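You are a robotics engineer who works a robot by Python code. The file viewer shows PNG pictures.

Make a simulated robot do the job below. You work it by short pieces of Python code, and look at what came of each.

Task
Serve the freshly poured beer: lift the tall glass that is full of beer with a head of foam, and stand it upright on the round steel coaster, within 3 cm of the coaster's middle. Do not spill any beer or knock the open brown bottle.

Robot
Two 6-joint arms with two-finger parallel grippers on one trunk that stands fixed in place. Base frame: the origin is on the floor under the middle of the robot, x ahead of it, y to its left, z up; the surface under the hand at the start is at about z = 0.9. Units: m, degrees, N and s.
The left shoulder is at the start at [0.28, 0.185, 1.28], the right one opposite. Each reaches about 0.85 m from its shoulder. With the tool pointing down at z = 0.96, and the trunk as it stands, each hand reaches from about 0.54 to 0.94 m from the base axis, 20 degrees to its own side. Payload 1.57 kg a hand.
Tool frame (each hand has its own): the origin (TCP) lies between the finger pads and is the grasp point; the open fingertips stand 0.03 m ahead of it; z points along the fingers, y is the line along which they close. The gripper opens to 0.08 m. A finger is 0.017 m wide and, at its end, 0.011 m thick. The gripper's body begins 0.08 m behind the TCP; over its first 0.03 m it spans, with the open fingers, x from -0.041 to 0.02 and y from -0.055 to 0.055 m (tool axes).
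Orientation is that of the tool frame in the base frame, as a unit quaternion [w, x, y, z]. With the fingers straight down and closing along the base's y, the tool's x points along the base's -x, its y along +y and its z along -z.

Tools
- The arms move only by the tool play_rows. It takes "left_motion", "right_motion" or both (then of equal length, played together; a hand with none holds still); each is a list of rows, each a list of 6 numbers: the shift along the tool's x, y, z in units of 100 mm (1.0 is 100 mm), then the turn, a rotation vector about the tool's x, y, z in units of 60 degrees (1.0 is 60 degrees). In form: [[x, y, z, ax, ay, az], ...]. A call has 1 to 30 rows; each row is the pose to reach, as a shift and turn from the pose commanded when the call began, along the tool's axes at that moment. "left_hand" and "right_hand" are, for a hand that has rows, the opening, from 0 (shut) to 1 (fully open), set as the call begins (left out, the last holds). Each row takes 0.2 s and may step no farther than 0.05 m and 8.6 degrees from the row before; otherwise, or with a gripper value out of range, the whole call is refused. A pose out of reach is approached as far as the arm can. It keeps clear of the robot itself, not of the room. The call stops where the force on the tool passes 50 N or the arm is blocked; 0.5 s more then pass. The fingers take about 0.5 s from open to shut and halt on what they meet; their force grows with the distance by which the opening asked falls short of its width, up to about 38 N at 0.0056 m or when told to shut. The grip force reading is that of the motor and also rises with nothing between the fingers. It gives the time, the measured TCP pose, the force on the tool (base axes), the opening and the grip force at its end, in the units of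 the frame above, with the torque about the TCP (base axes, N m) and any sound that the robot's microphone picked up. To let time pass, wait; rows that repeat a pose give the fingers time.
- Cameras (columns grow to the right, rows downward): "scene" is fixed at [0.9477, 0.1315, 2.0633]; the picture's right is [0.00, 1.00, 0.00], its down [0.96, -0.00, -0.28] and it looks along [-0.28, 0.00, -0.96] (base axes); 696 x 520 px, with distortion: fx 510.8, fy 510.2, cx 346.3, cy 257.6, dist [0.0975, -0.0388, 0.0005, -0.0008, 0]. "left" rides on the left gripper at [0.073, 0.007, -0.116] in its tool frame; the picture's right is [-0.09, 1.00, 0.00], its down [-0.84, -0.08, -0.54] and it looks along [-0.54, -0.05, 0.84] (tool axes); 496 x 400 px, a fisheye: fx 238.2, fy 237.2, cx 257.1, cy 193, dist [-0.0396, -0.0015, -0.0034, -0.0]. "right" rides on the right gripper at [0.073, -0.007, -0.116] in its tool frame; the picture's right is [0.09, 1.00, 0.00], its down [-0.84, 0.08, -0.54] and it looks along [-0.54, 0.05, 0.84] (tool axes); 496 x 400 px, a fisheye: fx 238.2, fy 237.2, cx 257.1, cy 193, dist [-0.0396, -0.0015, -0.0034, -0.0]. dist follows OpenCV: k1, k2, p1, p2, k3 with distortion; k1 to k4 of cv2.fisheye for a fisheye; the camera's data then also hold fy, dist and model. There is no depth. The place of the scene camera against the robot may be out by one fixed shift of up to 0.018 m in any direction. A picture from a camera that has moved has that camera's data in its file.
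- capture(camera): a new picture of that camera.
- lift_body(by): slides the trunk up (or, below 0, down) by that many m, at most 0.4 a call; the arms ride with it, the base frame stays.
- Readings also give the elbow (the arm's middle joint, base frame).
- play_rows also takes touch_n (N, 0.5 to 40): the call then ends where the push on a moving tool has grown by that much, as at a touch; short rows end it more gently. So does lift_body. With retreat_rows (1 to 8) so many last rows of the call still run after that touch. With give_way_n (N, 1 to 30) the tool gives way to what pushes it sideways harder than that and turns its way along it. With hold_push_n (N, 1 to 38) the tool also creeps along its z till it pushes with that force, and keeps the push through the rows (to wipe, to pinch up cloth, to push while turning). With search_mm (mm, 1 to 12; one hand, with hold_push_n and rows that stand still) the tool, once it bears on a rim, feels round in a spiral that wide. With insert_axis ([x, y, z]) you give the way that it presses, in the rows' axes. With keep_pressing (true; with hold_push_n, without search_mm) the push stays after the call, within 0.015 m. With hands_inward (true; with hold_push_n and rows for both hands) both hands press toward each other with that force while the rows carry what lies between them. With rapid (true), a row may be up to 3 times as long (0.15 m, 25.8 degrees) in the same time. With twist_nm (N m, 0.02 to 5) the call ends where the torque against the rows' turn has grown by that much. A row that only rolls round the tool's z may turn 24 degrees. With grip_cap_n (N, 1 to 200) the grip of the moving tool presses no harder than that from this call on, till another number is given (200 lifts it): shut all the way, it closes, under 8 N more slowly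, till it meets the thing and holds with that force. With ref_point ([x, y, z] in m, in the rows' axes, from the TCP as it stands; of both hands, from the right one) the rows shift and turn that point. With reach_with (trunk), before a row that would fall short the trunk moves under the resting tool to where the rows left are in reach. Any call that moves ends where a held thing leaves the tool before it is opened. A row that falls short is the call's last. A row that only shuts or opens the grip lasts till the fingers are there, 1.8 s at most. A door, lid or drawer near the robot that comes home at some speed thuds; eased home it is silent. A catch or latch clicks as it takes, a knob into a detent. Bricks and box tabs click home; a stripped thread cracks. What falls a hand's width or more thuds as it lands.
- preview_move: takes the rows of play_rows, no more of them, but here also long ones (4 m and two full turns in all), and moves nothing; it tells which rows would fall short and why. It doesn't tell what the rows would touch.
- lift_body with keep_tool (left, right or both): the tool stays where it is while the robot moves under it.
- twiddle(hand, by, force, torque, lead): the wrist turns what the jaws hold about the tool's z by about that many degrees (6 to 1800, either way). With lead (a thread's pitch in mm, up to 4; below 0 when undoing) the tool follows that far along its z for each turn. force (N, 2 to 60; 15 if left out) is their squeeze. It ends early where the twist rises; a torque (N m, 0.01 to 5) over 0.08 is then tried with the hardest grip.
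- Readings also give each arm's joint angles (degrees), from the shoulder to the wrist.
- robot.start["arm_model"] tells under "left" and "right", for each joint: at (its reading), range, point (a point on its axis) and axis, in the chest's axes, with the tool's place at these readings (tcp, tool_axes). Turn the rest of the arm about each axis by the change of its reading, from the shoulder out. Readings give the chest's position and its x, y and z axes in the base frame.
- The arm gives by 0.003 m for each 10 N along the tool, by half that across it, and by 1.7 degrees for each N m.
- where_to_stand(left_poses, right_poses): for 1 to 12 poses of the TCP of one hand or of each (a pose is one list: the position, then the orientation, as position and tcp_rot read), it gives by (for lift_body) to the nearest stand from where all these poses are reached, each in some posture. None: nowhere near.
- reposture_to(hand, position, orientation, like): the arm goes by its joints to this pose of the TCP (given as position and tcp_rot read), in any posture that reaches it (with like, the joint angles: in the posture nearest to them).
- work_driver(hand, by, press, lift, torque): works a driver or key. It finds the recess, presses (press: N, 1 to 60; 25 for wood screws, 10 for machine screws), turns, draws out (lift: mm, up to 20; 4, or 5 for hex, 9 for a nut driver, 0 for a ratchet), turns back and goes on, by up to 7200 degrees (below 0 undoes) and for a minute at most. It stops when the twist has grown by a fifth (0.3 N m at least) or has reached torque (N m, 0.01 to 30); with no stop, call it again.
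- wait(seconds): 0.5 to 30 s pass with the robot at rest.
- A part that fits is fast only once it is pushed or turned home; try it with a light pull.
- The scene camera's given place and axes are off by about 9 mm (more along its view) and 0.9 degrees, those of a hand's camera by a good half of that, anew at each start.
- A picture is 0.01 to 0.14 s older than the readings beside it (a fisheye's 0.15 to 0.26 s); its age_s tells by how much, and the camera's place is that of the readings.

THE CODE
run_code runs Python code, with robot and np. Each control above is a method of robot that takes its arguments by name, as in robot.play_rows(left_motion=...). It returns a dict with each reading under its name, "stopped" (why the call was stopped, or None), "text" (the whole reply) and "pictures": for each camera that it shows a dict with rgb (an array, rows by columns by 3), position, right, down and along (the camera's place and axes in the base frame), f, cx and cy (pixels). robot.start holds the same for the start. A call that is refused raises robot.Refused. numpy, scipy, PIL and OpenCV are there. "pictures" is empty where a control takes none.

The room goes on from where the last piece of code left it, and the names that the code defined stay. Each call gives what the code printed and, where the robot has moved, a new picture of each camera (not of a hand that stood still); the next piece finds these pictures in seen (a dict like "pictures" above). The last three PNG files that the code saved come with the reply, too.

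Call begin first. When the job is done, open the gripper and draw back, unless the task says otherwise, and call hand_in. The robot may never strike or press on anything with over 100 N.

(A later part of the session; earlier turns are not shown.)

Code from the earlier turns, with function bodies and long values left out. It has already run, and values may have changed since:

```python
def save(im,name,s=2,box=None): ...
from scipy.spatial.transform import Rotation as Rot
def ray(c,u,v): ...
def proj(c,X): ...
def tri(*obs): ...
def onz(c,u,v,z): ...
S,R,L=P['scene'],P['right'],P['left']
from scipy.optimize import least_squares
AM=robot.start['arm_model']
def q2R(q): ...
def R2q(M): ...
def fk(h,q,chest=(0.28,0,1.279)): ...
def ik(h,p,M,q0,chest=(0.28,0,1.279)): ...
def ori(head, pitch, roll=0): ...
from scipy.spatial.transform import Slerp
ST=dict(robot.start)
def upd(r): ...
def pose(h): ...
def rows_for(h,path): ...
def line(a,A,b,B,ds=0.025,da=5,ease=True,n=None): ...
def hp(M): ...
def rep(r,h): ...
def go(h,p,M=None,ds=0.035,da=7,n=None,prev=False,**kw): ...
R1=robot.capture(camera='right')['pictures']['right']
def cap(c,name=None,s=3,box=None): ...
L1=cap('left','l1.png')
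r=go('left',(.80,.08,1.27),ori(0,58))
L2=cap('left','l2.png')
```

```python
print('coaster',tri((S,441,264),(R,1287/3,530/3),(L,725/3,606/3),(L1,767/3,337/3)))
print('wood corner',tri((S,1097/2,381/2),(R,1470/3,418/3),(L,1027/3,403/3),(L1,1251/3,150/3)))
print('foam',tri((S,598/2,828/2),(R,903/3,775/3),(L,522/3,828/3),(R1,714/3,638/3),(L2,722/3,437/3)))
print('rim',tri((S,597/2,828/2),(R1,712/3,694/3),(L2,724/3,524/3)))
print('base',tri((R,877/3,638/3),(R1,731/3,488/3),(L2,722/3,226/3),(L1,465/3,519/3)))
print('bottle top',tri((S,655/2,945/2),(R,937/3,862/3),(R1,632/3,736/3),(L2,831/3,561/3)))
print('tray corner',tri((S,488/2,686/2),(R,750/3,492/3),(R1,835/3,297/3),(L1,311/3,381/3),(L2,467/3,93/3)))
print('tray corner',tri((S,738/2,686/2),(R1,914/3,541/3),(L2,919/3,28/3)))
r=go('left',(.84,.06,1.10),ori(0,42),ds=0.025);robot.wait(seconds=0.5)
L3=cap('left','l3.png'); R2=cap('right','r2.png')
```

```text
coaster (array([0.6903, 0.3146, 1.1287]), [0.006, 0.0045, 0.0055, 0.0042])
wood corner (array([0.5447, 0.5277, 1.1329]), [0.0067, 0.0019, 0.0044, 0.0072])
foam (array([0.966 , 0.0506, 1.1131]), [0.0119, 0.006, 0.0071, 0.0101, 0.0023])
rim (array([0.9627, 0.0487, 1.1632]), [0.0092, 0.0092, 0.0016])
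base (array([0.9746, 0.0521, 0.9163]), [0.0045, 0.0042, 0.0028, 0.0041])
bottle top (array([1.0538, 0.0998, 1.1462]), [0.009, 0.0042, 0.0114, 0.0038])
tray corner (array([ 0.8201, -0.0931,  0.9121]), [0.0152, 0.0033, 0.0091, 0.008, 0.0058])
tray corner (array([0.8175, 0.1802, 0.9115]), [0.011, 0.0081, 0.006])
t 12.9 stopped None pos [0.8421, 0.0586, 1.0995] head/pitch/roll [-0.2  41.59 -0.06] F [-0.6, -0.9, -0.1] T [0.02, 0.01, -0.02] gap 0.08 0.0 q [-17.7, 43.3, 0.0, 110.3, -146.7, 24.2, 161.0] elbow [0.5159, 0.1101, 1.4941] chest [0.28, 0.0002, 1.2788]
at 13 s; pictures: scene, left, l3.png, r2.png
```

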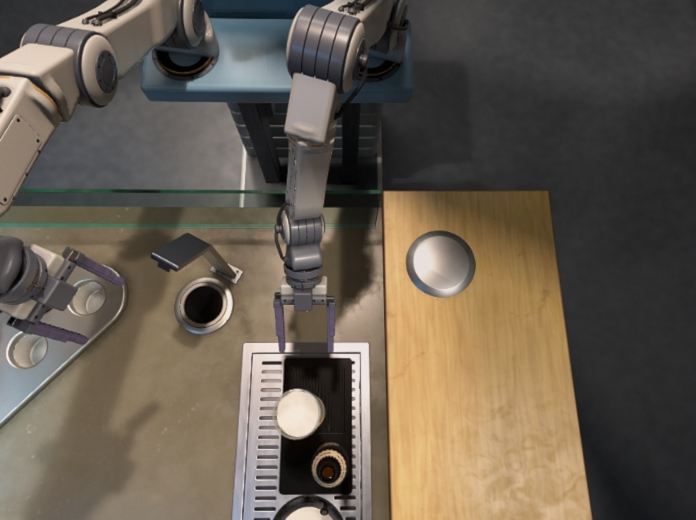

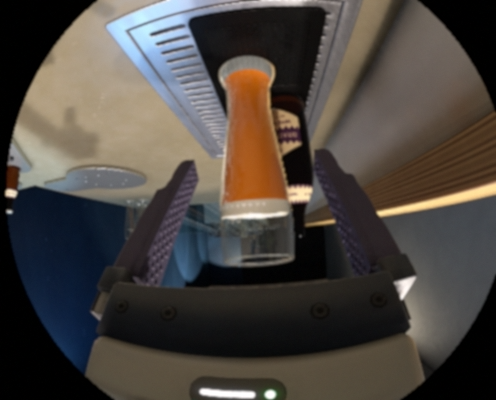

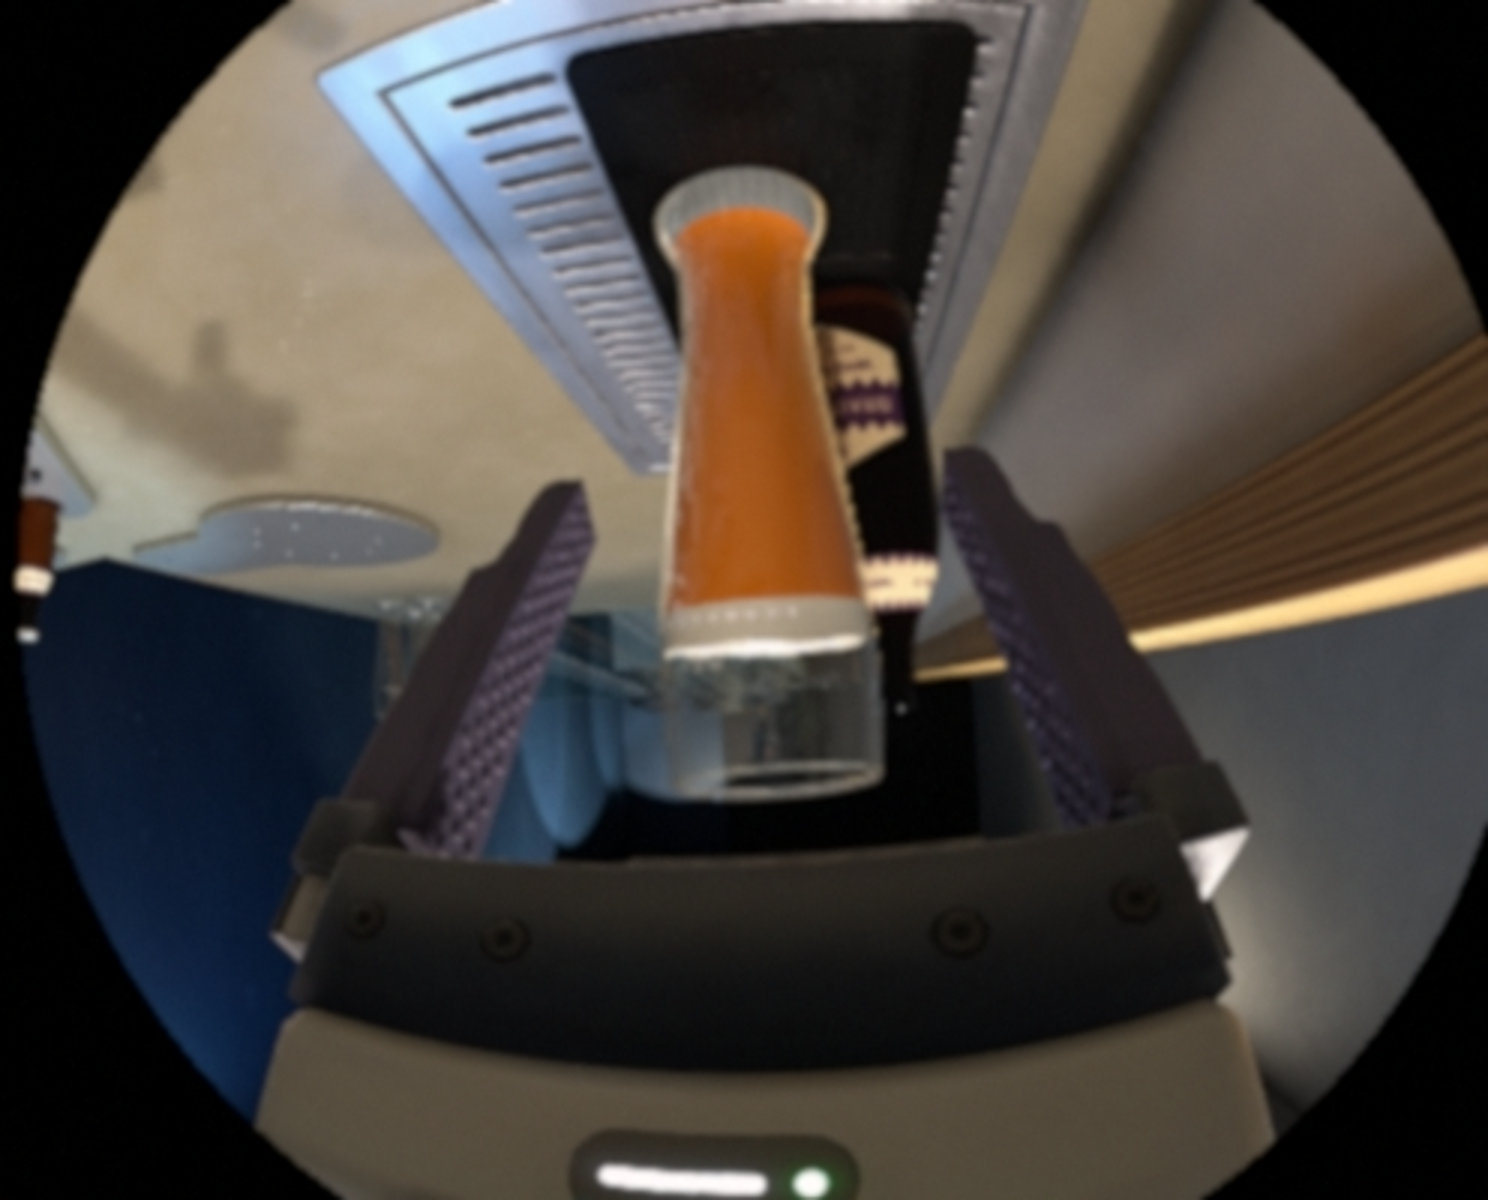

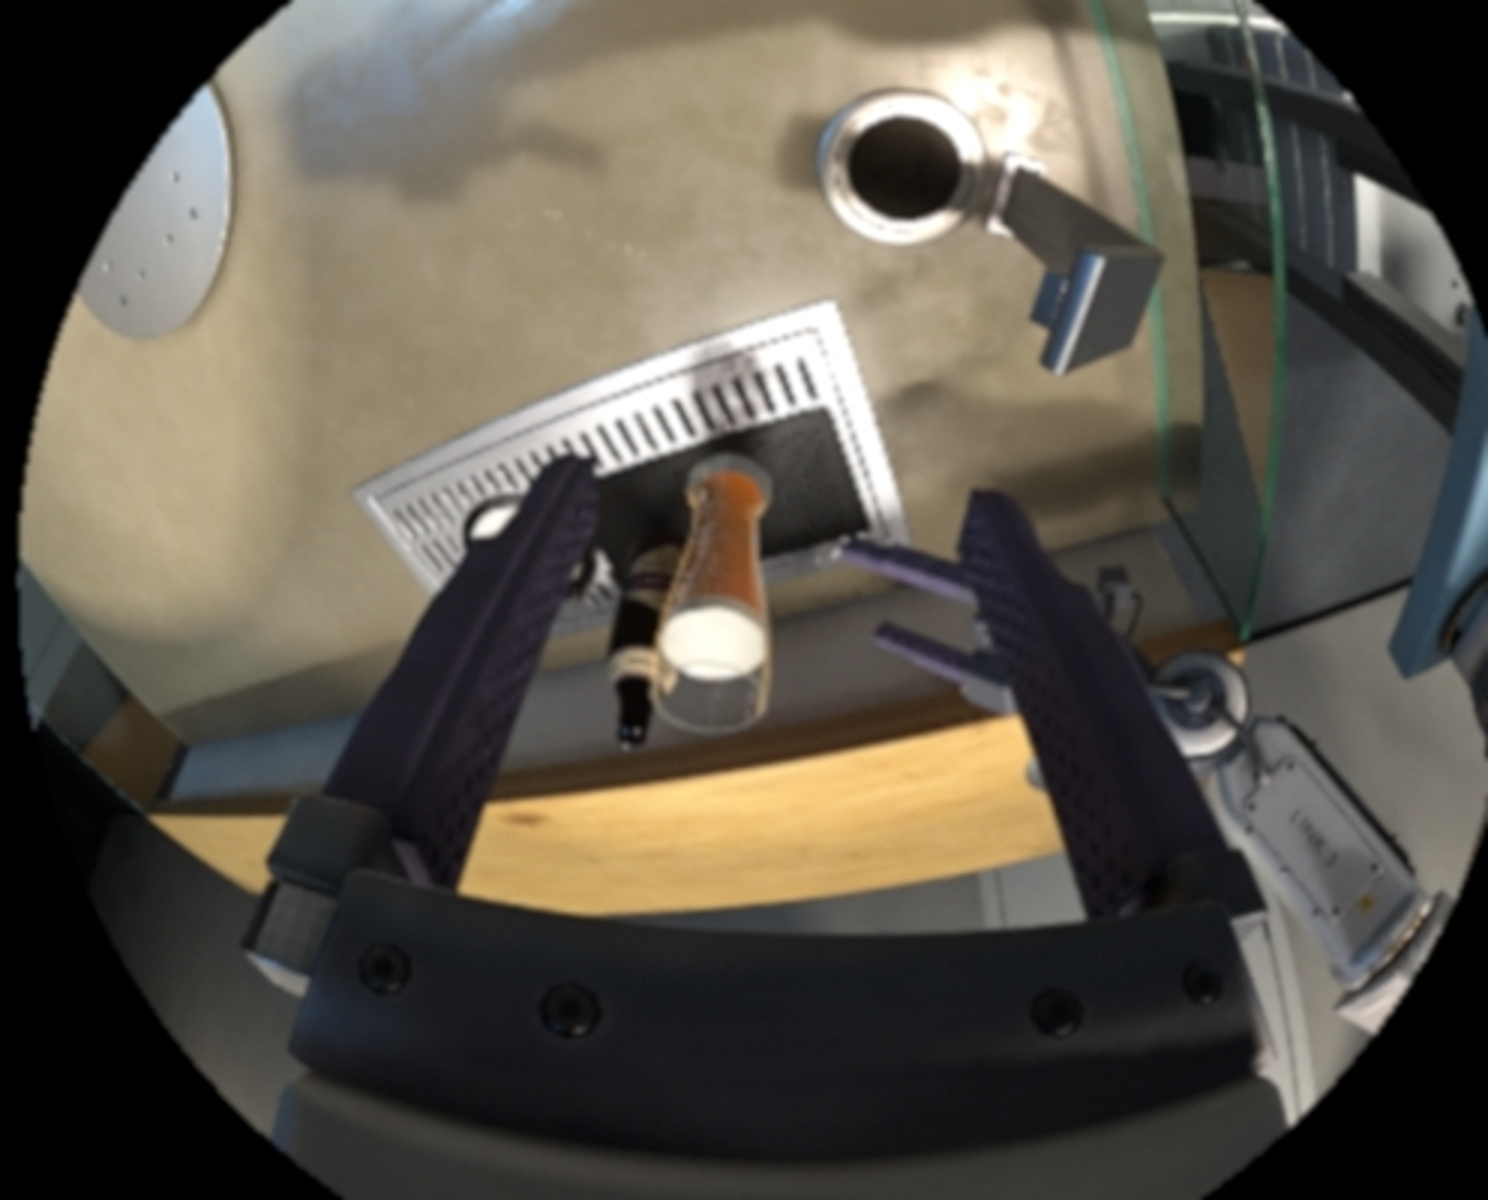

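```python
G=np.array([0.972,0.051])
def prof(c,pts,G):
    for (ul,vl),(ur,vr) in pts:
        out=[]
        for u,v in ((ul,vl),(ur,vr)):
            o,d=ray(c,u/3,v/3);t=((G-o[:2])@d[:2])/(d[:2]@d[:2]);X=o+t*d
            out.append(X)
        print('z',round((out[0][2]+out[1][2])/2,3),'width',round(np.linalg.norm(out[0][:2]-out[1][:2]),4),'mid',(out[0][:2]+out[1][:2])/2)
prof(L3,[((655,222),(827,213)),((674,275),(814,268)),((679,330),(817,322)),((675,400),(830,392)),((669,470),(848,462)),((664,540),(862,532)),((661,610),(875,600)),((660,690),(882,680)),((664,785),(885,770))],G)
print('tray corner',tri((L1,311/3,381/3),(L2,467/3,93/3),(L3,317/3,76/3)))
print('base',tri((L1,465/3,519/3),(L2,722/3,226/3),(L3,741/3,220/3)))
print('rim',tri((L2,724/3,524/3),(L3,774/3,778/3)))
print('rim',tri((L2,724/3,524/3),(L3,774/3,778/3),(R2,711/3,697/3)))
print('btop',tri((L2,831/3,561/3),(L3,901/3,708/3),(R2,630/3,738/3)))
print('left tips in R2', proj(R2,[pose('left')[0]+pose('left')[1]@np.array([0,s*0.044,0.03]) for s in(-1,1)])*3)
print('left tips in scene', proj(seen['scene'],[pose('left')[0]+pose('left')[1]@np.array([0,s*0.044,0.03]) for s in(-1,1)]))
save(seen['scene']['rgb'],'s.png',4,(220,240,420,520))
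```

```text
z 0.917 width 0.0777 mid [0.9662 0.0514]
z 0.947 width 0.0607 mid [0.9685 0.0511]
z 0.976 width 0.0575 mid [0.9689 0.0513]
z 1.009 width 0.0619 mid [0.9684 0.0512]
z 1.039 width 0.069 mid [0.9675 0.0518]
z 1.067 width 0.0743 mid [0.9667 0.0518]
z 1.093 width 0.079 mid [0.966 0.052]
z 1.123 width 0.081 mid [0.9657 0.0511]
z 1.157 width 0.0809 mid [0.9656 0.0501]
tray corner (array([ 0.8305, -0.0957,  0.9017]), [0.0008, 0.001, 0.0004])
base (array([0.9792, 0.0501, 0.911 ]), [0.0039, 0.0029, 0.0012])
rim (array([0.9736, 0.0491, 1.1578]), [0.0003, 0.0003])
rim (array([0.9741, 0.0495, 1.1584]), [0.0011, 0.0006, 0.0016])
btop (array([1.0717, 0.1062, 1.1373]), [0.0049, 0.0039, 0.0024])
left tips in R2 [[842.643  546.1748]
 [872.8954 626.6156]]
left tips in scene [[283.9477 363.4117]
 [330.7427 363.2133]]
at 13 s; pictures: s.png
```

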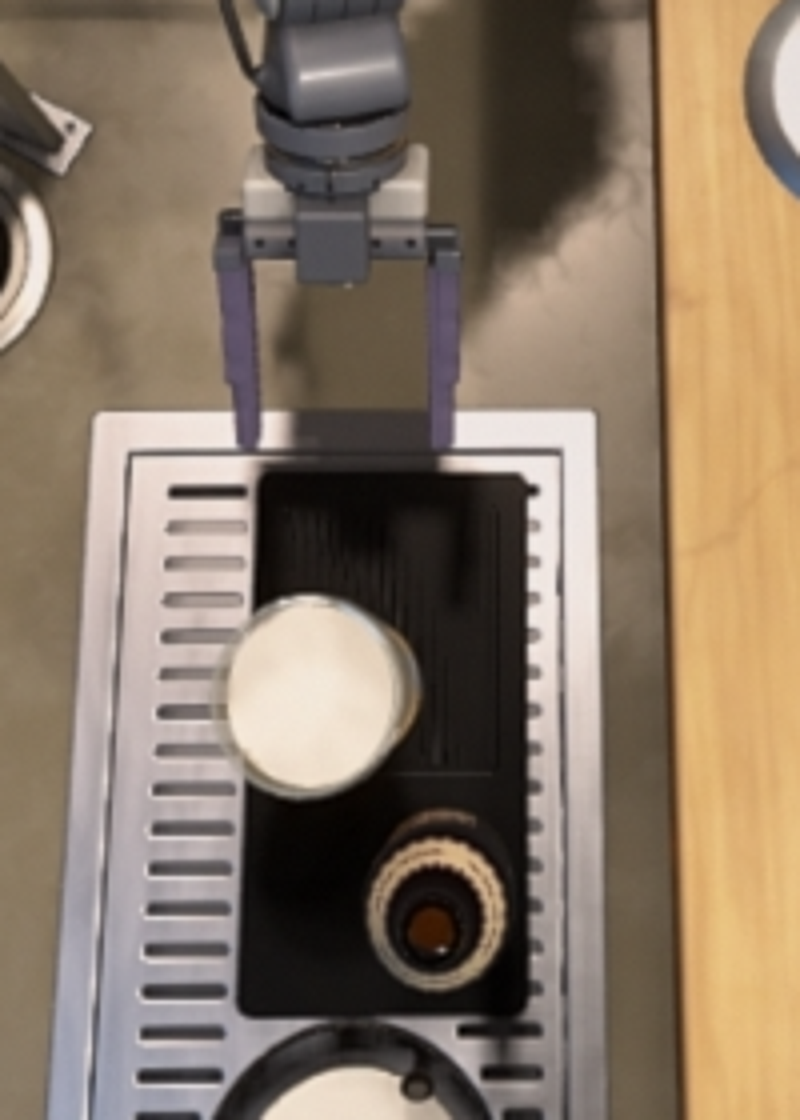

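```python
r=go('left',(.80,.08,1.30),ori(0,58),ds=0.025)
for p,hd,pt in [((.87,.051,1.32),0,18),((.87,.051,1.2),0,18),((.88,.051,1.05),0,18),((.976,.051,1.02),0,18),((.976,.051,1.15),0,18),((.976,.051,1.30),0,18),((.85,.18,1.30),20,18),((.70,.315,1.30),45,18),((.70,.315,1.245),45,18),((.63,.245,1.27),45,18),((.70,.315,1.245),60,18),((.65,.228,1.27),60,18)]:
    q,e=ik('left',np.array(p),ori(hd,pt),[0,30,0,90,0,-30,0]);pts=fk('left',q)[2]
    print(p,hd,q.round(0),round(e,4),'elbow',pts[3].round(2),'wrist',pts[5].round(2))
```

```text
t 16.6 stopped None pos [0.7972, 0.0799, 1.3002] head/pitch/roll [ 0.06 58.06 -0.03] F [0.1, 0.3, 1.2] T [0.02, -0.02, -0.05] gap 0.08 0.1 q [-14.6, 17.8, 0.0, 97.2, -13.5, 34.8, 23.7] elbow [0.411, 0.1508, 1.581] chest [0.28, 0.0002, 1.2788]
(0.87, 0.051, 1.32) 0 [-20.  24.   0. 110.  39. -31. -28.] 0.0 elbow [0.43 0.13 1.57] wrist [0.66 0.05 1.39]
(0.87, 0.051, 1.2) 0 [-20.  39.   0. 114.  26. -47. -12.] 0.0 elbow [0.5  0.11 1.51] wrist [0.66 0.05 1.27]
(0.88, 0.051, 1.05) 0 [-19.  63.   0. 104.  21. -60.  -5.] 0.0 elbow [0.57 0.08 1.4 ] wrist [0.67 0.05 1.12]
(0.976, 0.051, 1.02) 0 [-16.  76.   0.  75.  21. -44. -11.] 0.0 elbow [0.6  0.1  1.33] wrist [0.76 0.05 1.09]
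(0.976, 0.051, 1.15) 0 [-16.  57.   0.  86.  25. -37. -16.] 0.0 elbow [0.56 0.11 1.43] wrist [0.76 0.05 1.22]
(0.976, 0.051, 1.3) 0 [-16.  41.   0.  84.  44. -22. -37.] 0.0 elbow [0.51 0.12 1.51] wrist [0.76 0.05 1.37]
(0.85, 0.18, 1.3) 20 [-12.  23.   0. 116.  51. -41. -32.] 0.0 elbow [0.44 0.15 1.57] wrist [0.65 0.11 1.37]
(0.7, 0.315, 1.3) 45 [ -5.   9.   0. 139.  63. -54. -30.] 0.0 elbow [0.37 0.18 1.6 ] wrist [0.55 0.16 1.37]
(0.7, 0.315, 1.245) 45 [ -5.  19.   0. 142.  56. -60. -17.] 0.0 elbow [0.42 0.17 1.58] wrist [0.55 0.16 1.31]
(0.63, 0.245, 1.27) 45 [-25.   9.   0. 147.  82. -66. -26.] 0.0133 elbow [0.36 0.15 1.6 ] wrist [0.49 0.08 1.35]
(0.7, 0.315, 1.245) 60 [-10.  24.   0. 132.  79. -65. -25.] 0.0 elbow [0.44 0.16 1.57] wrist [0.59 0.13 1.31]
(0.65, 0.228, 1.27) 60 [-28.  18.   0. 135.  97. -73. -29.] 0.0 elbow [0.4  0.12 1.58] wrist [0.54 0.04 1.34]
at 17 s; pictures: scene, left
```

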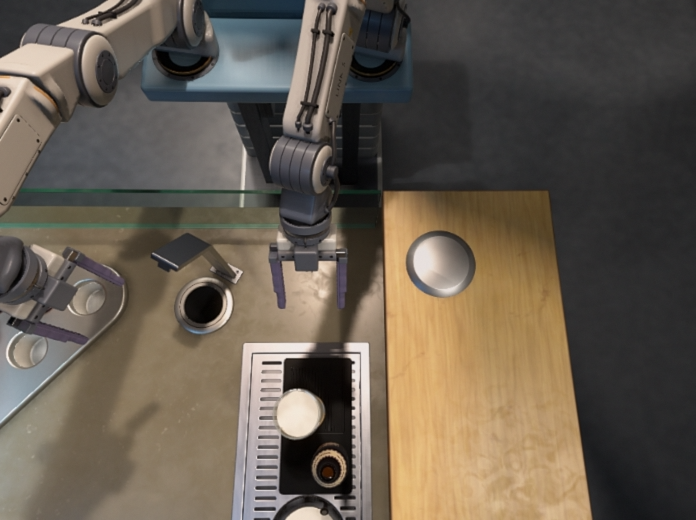

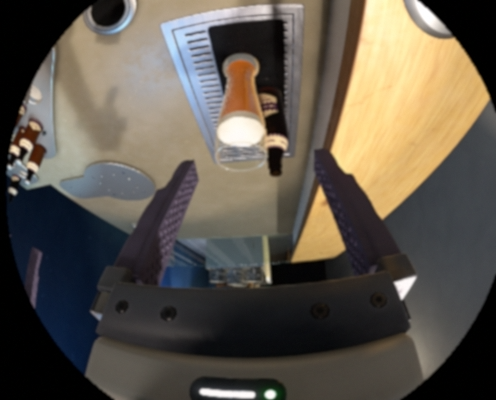

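```python
r=upd(robot.reposture_to(hand='left',position=[.87,.051,1.32],orientation=R2q(ori(0,18)),like=[-20,24,0,110,39,-31,-28]));rep(r,'left')
if r['left_joint angles'][5]<0:
    r=go('left',(.875,.051,1.13),ori(0,18),ds=0.025)
    robot.wait(seconds=0.5)
    L4=cap('left','l4.png');R3=cap('right','r3.png')
```

```text
t 18.8 stopped None pos [0.8696, 0.0508, 1.3206] head/pitch/roll [-0.34 18.14 -0.05] F [-0.4, 0.6, -0.1] T [-0.04, 0.01, -0.04] gap 0.08 0.0 q [-19.5, 23.7, 0.0, 110.2, 38.4, -30.5, -28.1] elbow [0.4344, 0.1328, 1.5661] chest [0.2799, 0.0002, 1.2788]
t 21.7 stopped None pos [0.8745, 0.0512, 1.1307] head/pitch/roll [ 0.41 17.73 -0.02] F [0.6, -0.8, -0.6] T [0.04, 0.02, 0.01] gap 0.08 0.1 q [-19.4, 50.4, 0.0, 110.6, 23.3, -54.6, -7.8] elbow [0.5396, 0.0931, 1.4634] chest [0.2799, 0.0002, 1.2788]
at 22 s; pictures: scene, left, l4.png, r3.png
```

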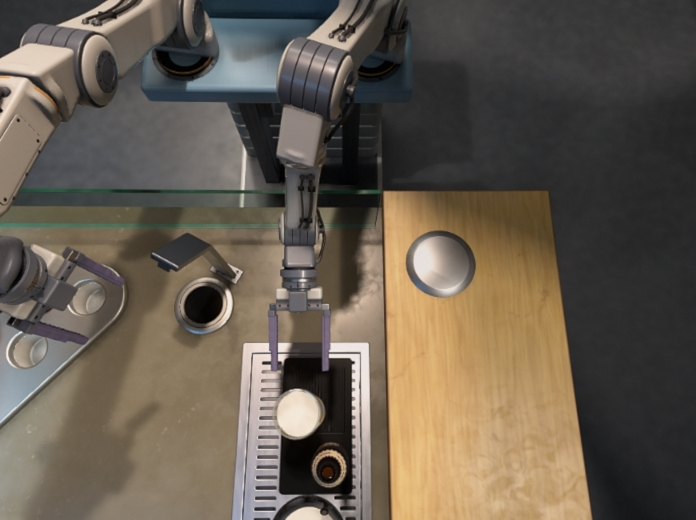

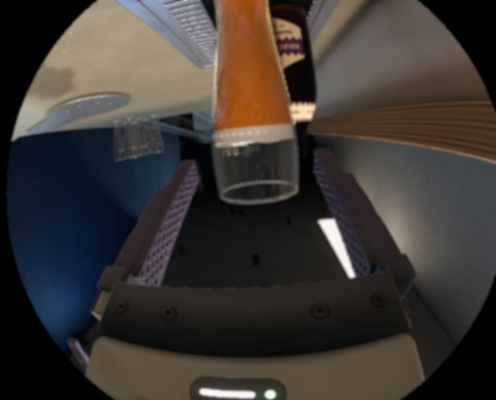

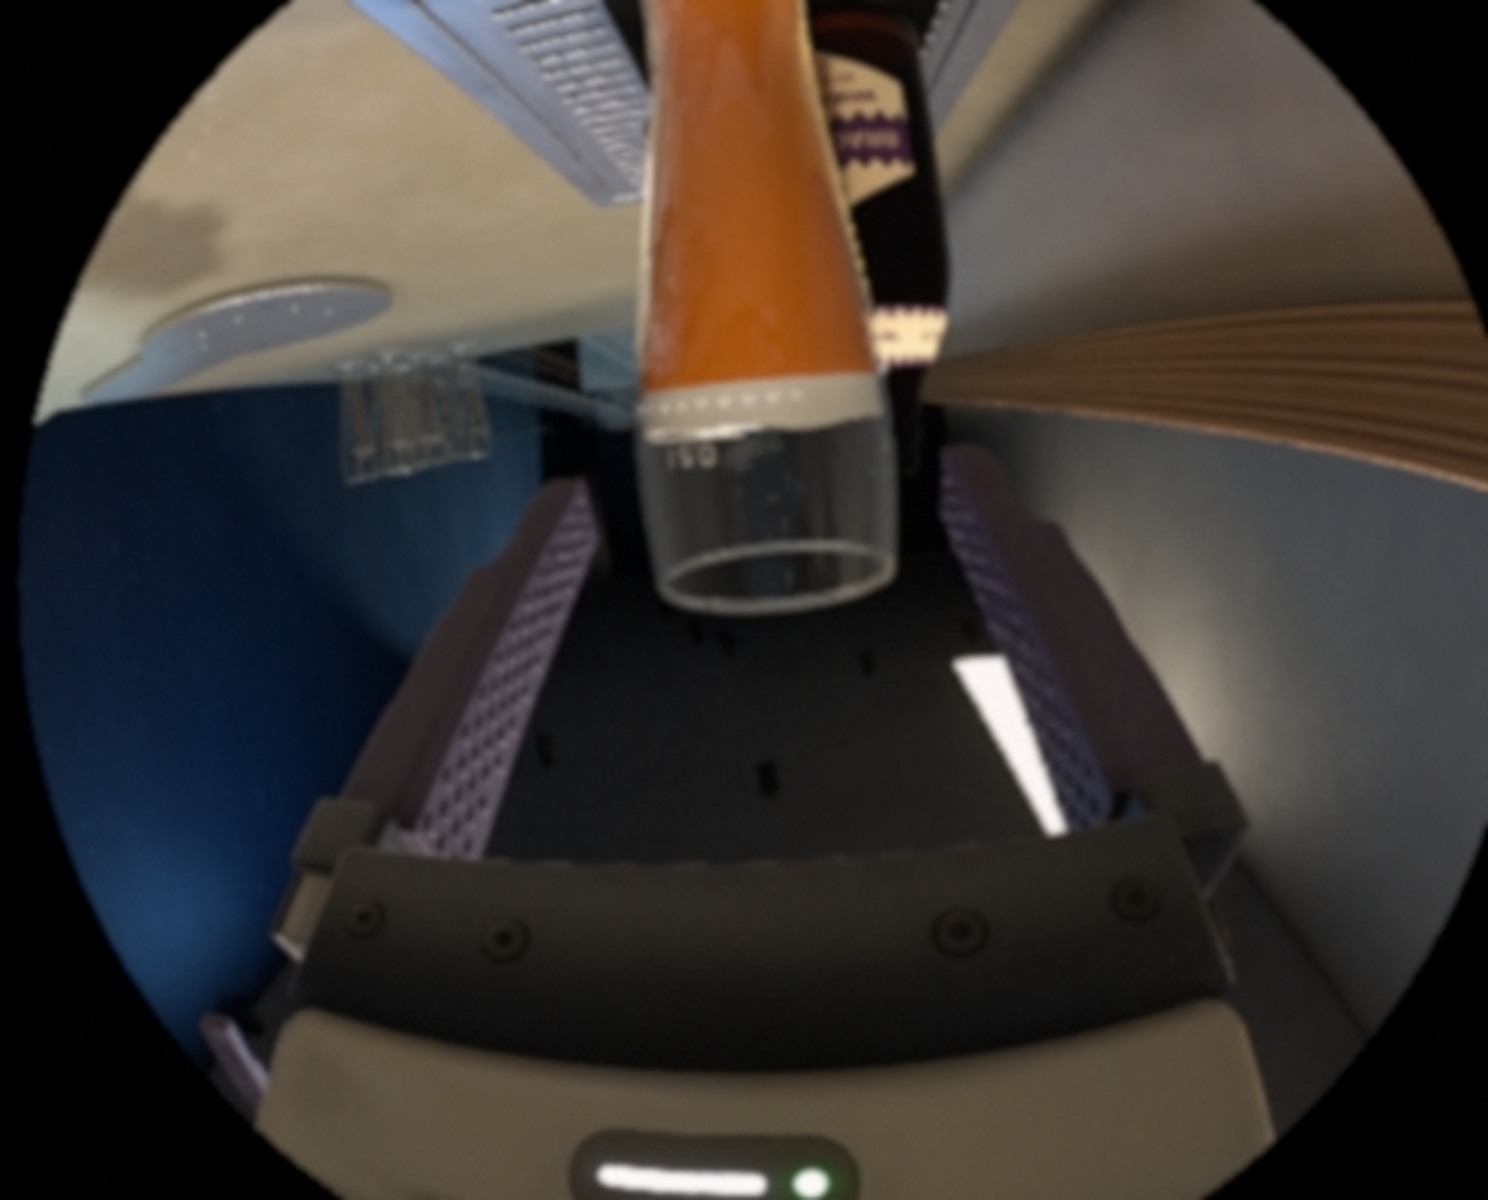

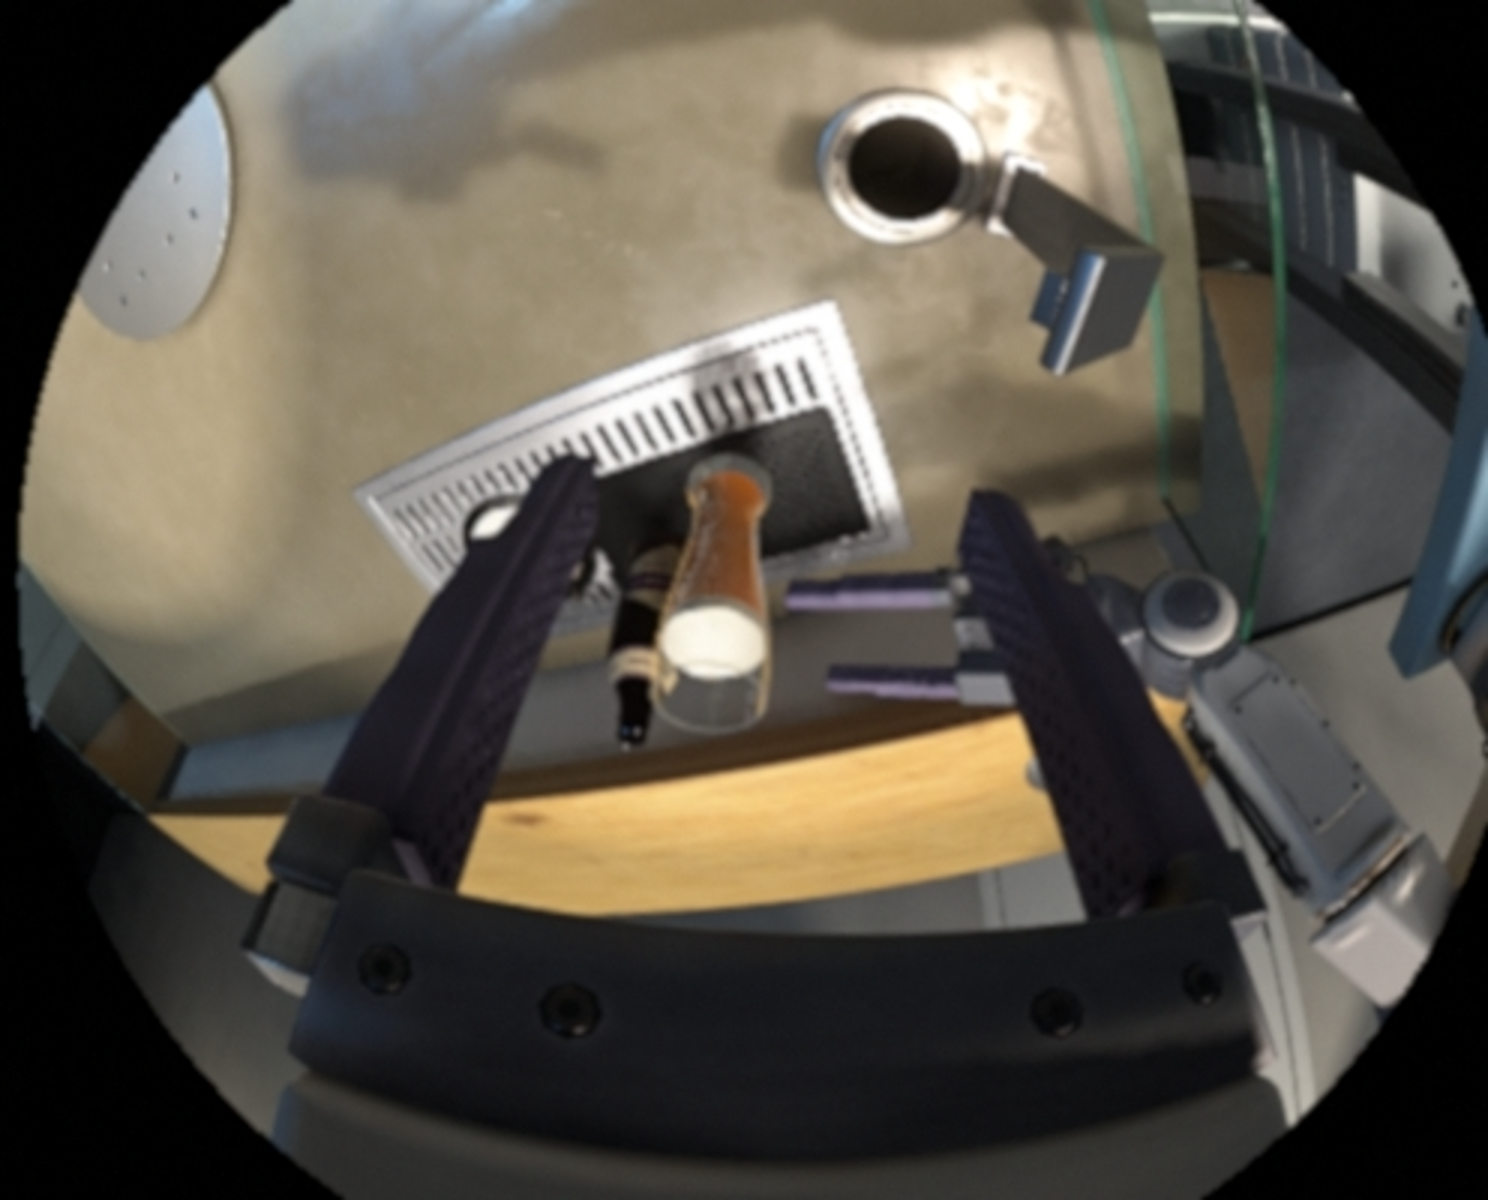

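```python
r=go('left',(.90,.051,1.02),ori(0,18),ds=0.02)
robot.wait(seconds=0.5)
L5=cap('left','l5.png');R4=cap('right','r4.png',5,(160,110,400,270))
print(tri((L2,724/3,524/3),(L3,774/3,778/3),(L4,777/3,578/3)))
p,M=pose('left');print(proj(L5,[p+M@np.array([0,s*0.04,0.03]) for s in(-1,1)])*3)
```

```text
t 24.5 stopped None pos [0.9005, 0.0523, 1.0185] head/pitch/roll [-0.17 18.23 -0.03] F [0.2, 0.1, 0.1] T [-0.01, -0.01, 0.0] gap 0.08 0.1 q [-18.1, 69.6, 0.0, 95.7, 20.2, -57.9, -5.3] elbow [0.5828, 0.0876, 1.362] chest [0.2799, 0.0002, 1.2788]
(array([0.9739, 0.0485, 1.1577]), [0.0002, 0.0008, 0.0011])
[[606.3995 516.3793]
 [948.1481 488.7336]]
at 25 s; pictures: scene, left, l5.png, r4.png
```

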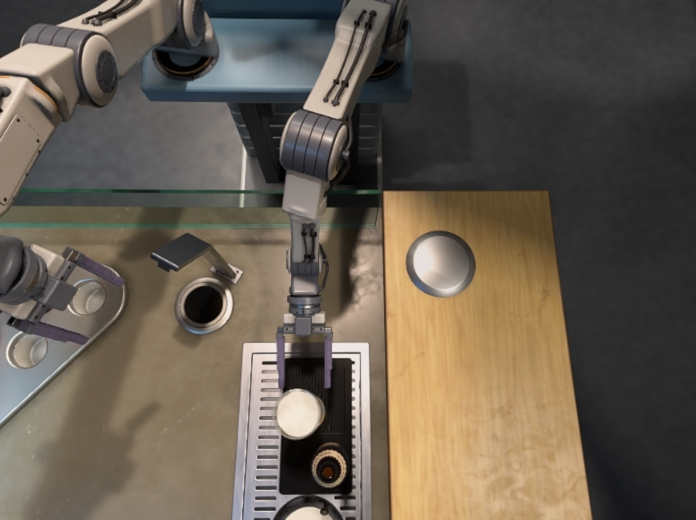

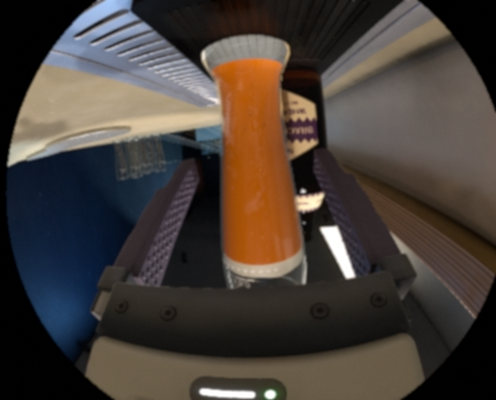

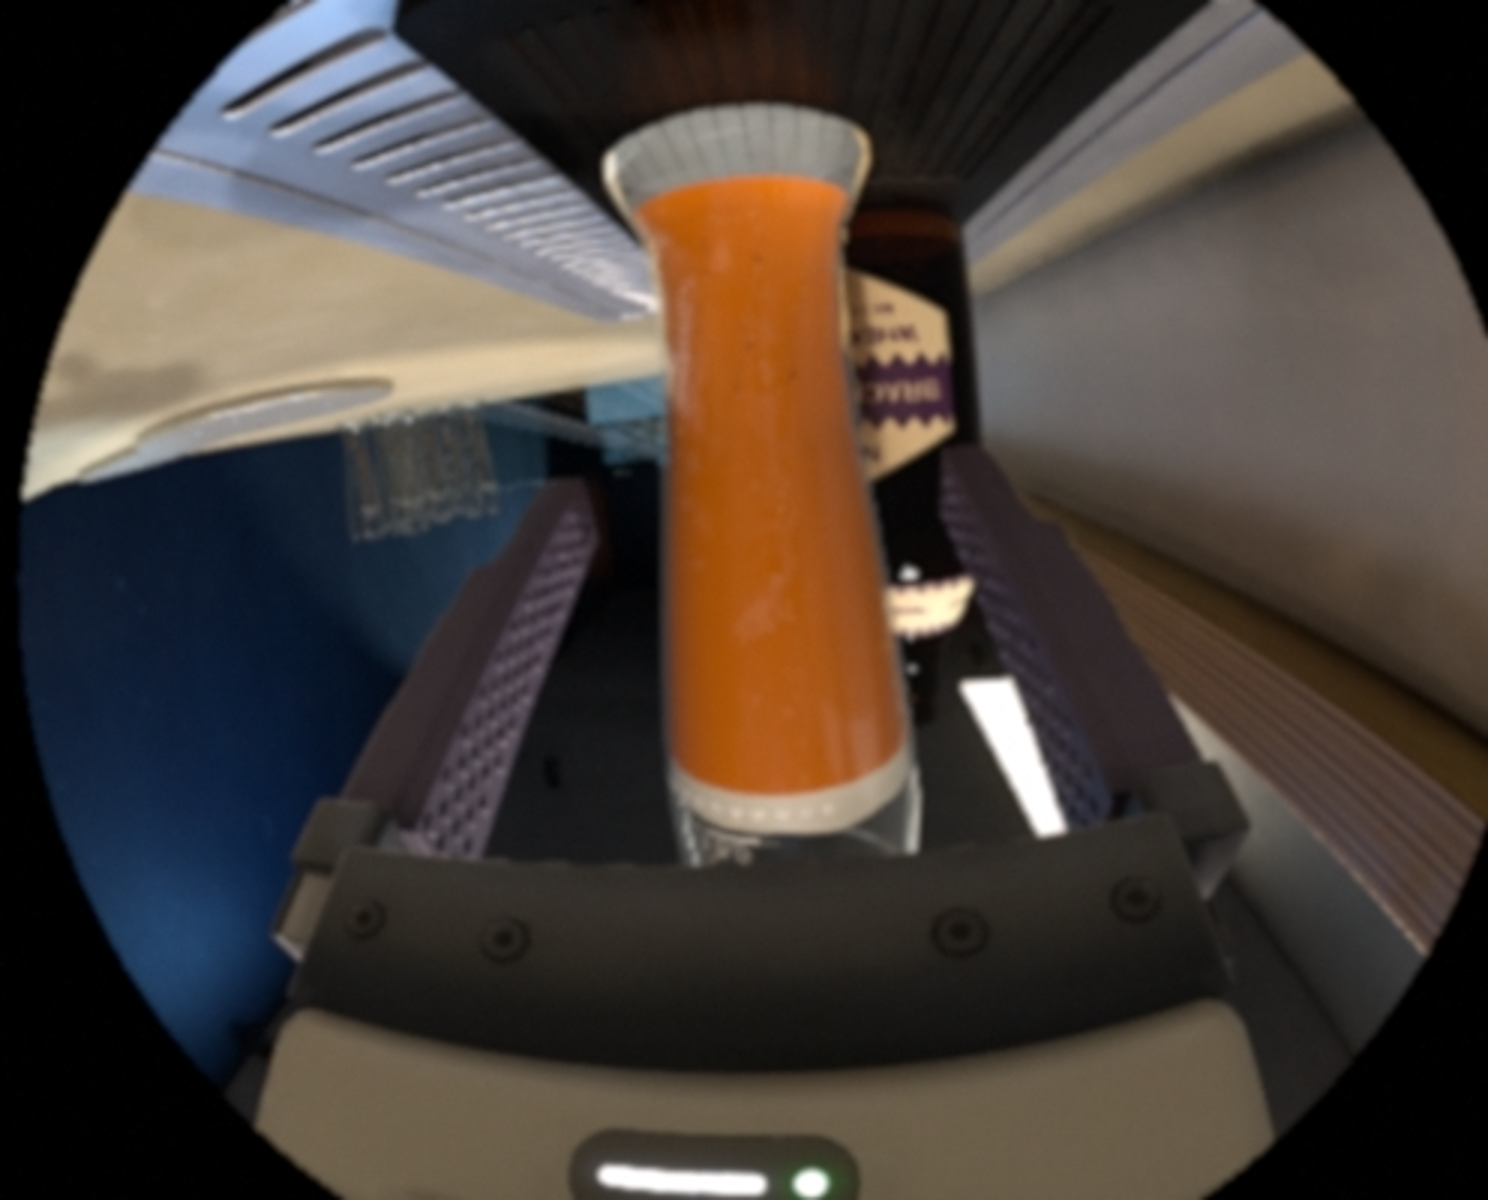

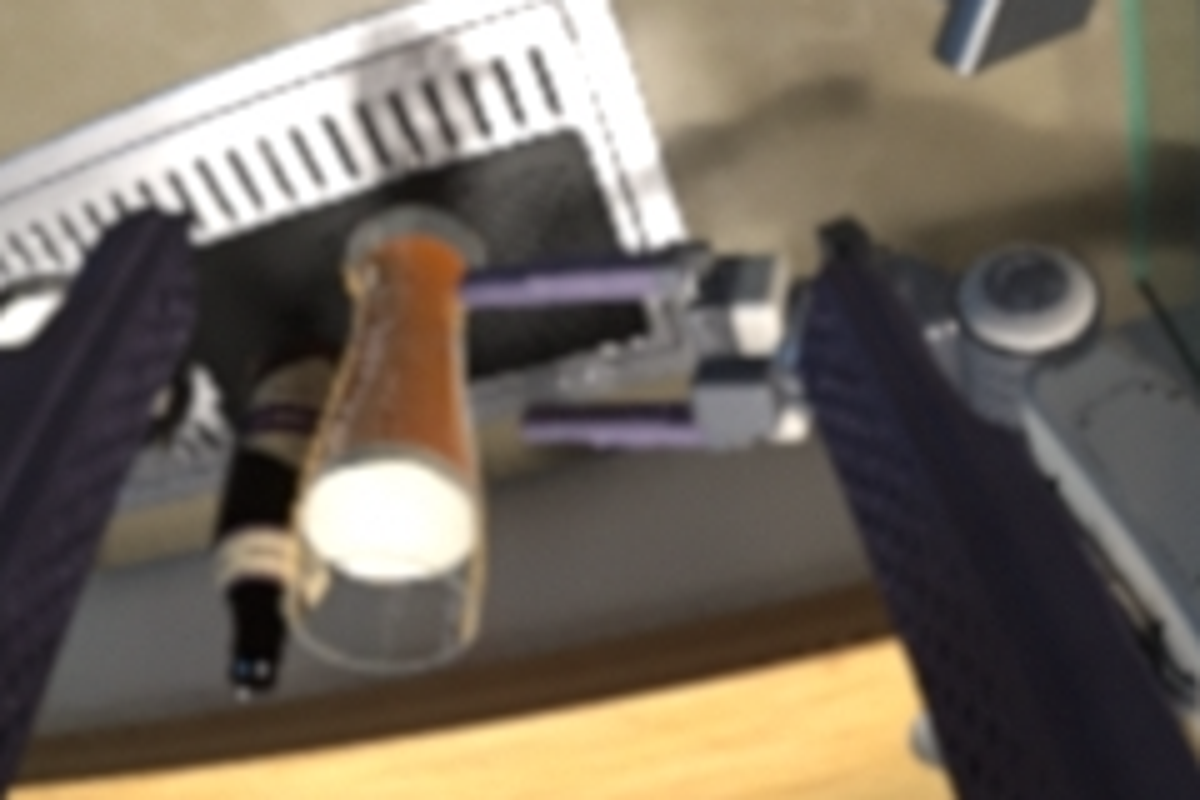

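```python
G=np.array([0.976,0.051])
prof(L5,[((602,170),(872,152)),((655,280),(846,265)),((664,400),(858,385)),((660,520),(879,500)),((660,650),(902,630))],G)
r=go('left',(.976,.0515,1.02),ori(0,18),n=14,touch_n=3)
robot.wait(seconds=0.5)
L6=cap('left','l6.png');R5=cap('right','r5.png',5,(160,110,400,270));S2=cap('scene','s.png',4,(220,280,420,520))
```

```text
z 0.912 width 0.0784 mid [0.9682 0.0485]
z 0.947 width 0.0549 mid [0.9722 0.0492]
z 0.983 width 0.0557 mid [0.9721 0.0492]
z 1.018 width 0.0639 mid [0.9709 0.0487]
z 1.057 width 0.0735 mid [0.9692 0.0488]
t 29.2 stopped None pos [0.9762, 0.0501, 1.0199] head/pitch/roll [-0.17 17.82 -0.03] F [0.6, 1.1, -0.1] T [0.03, 0.01, 0.0] gap 0.08 0.0 q [-15.5, 75.8, 0.0, 75.1, 21.2, -44.5, -10.6] elbow [0.5959, 0.0995, 1.3257] chest [0.2799, 0.0002, 1.2788]
at 30 s; pictures: scene, left, l6.png, r5.png, s.png
```

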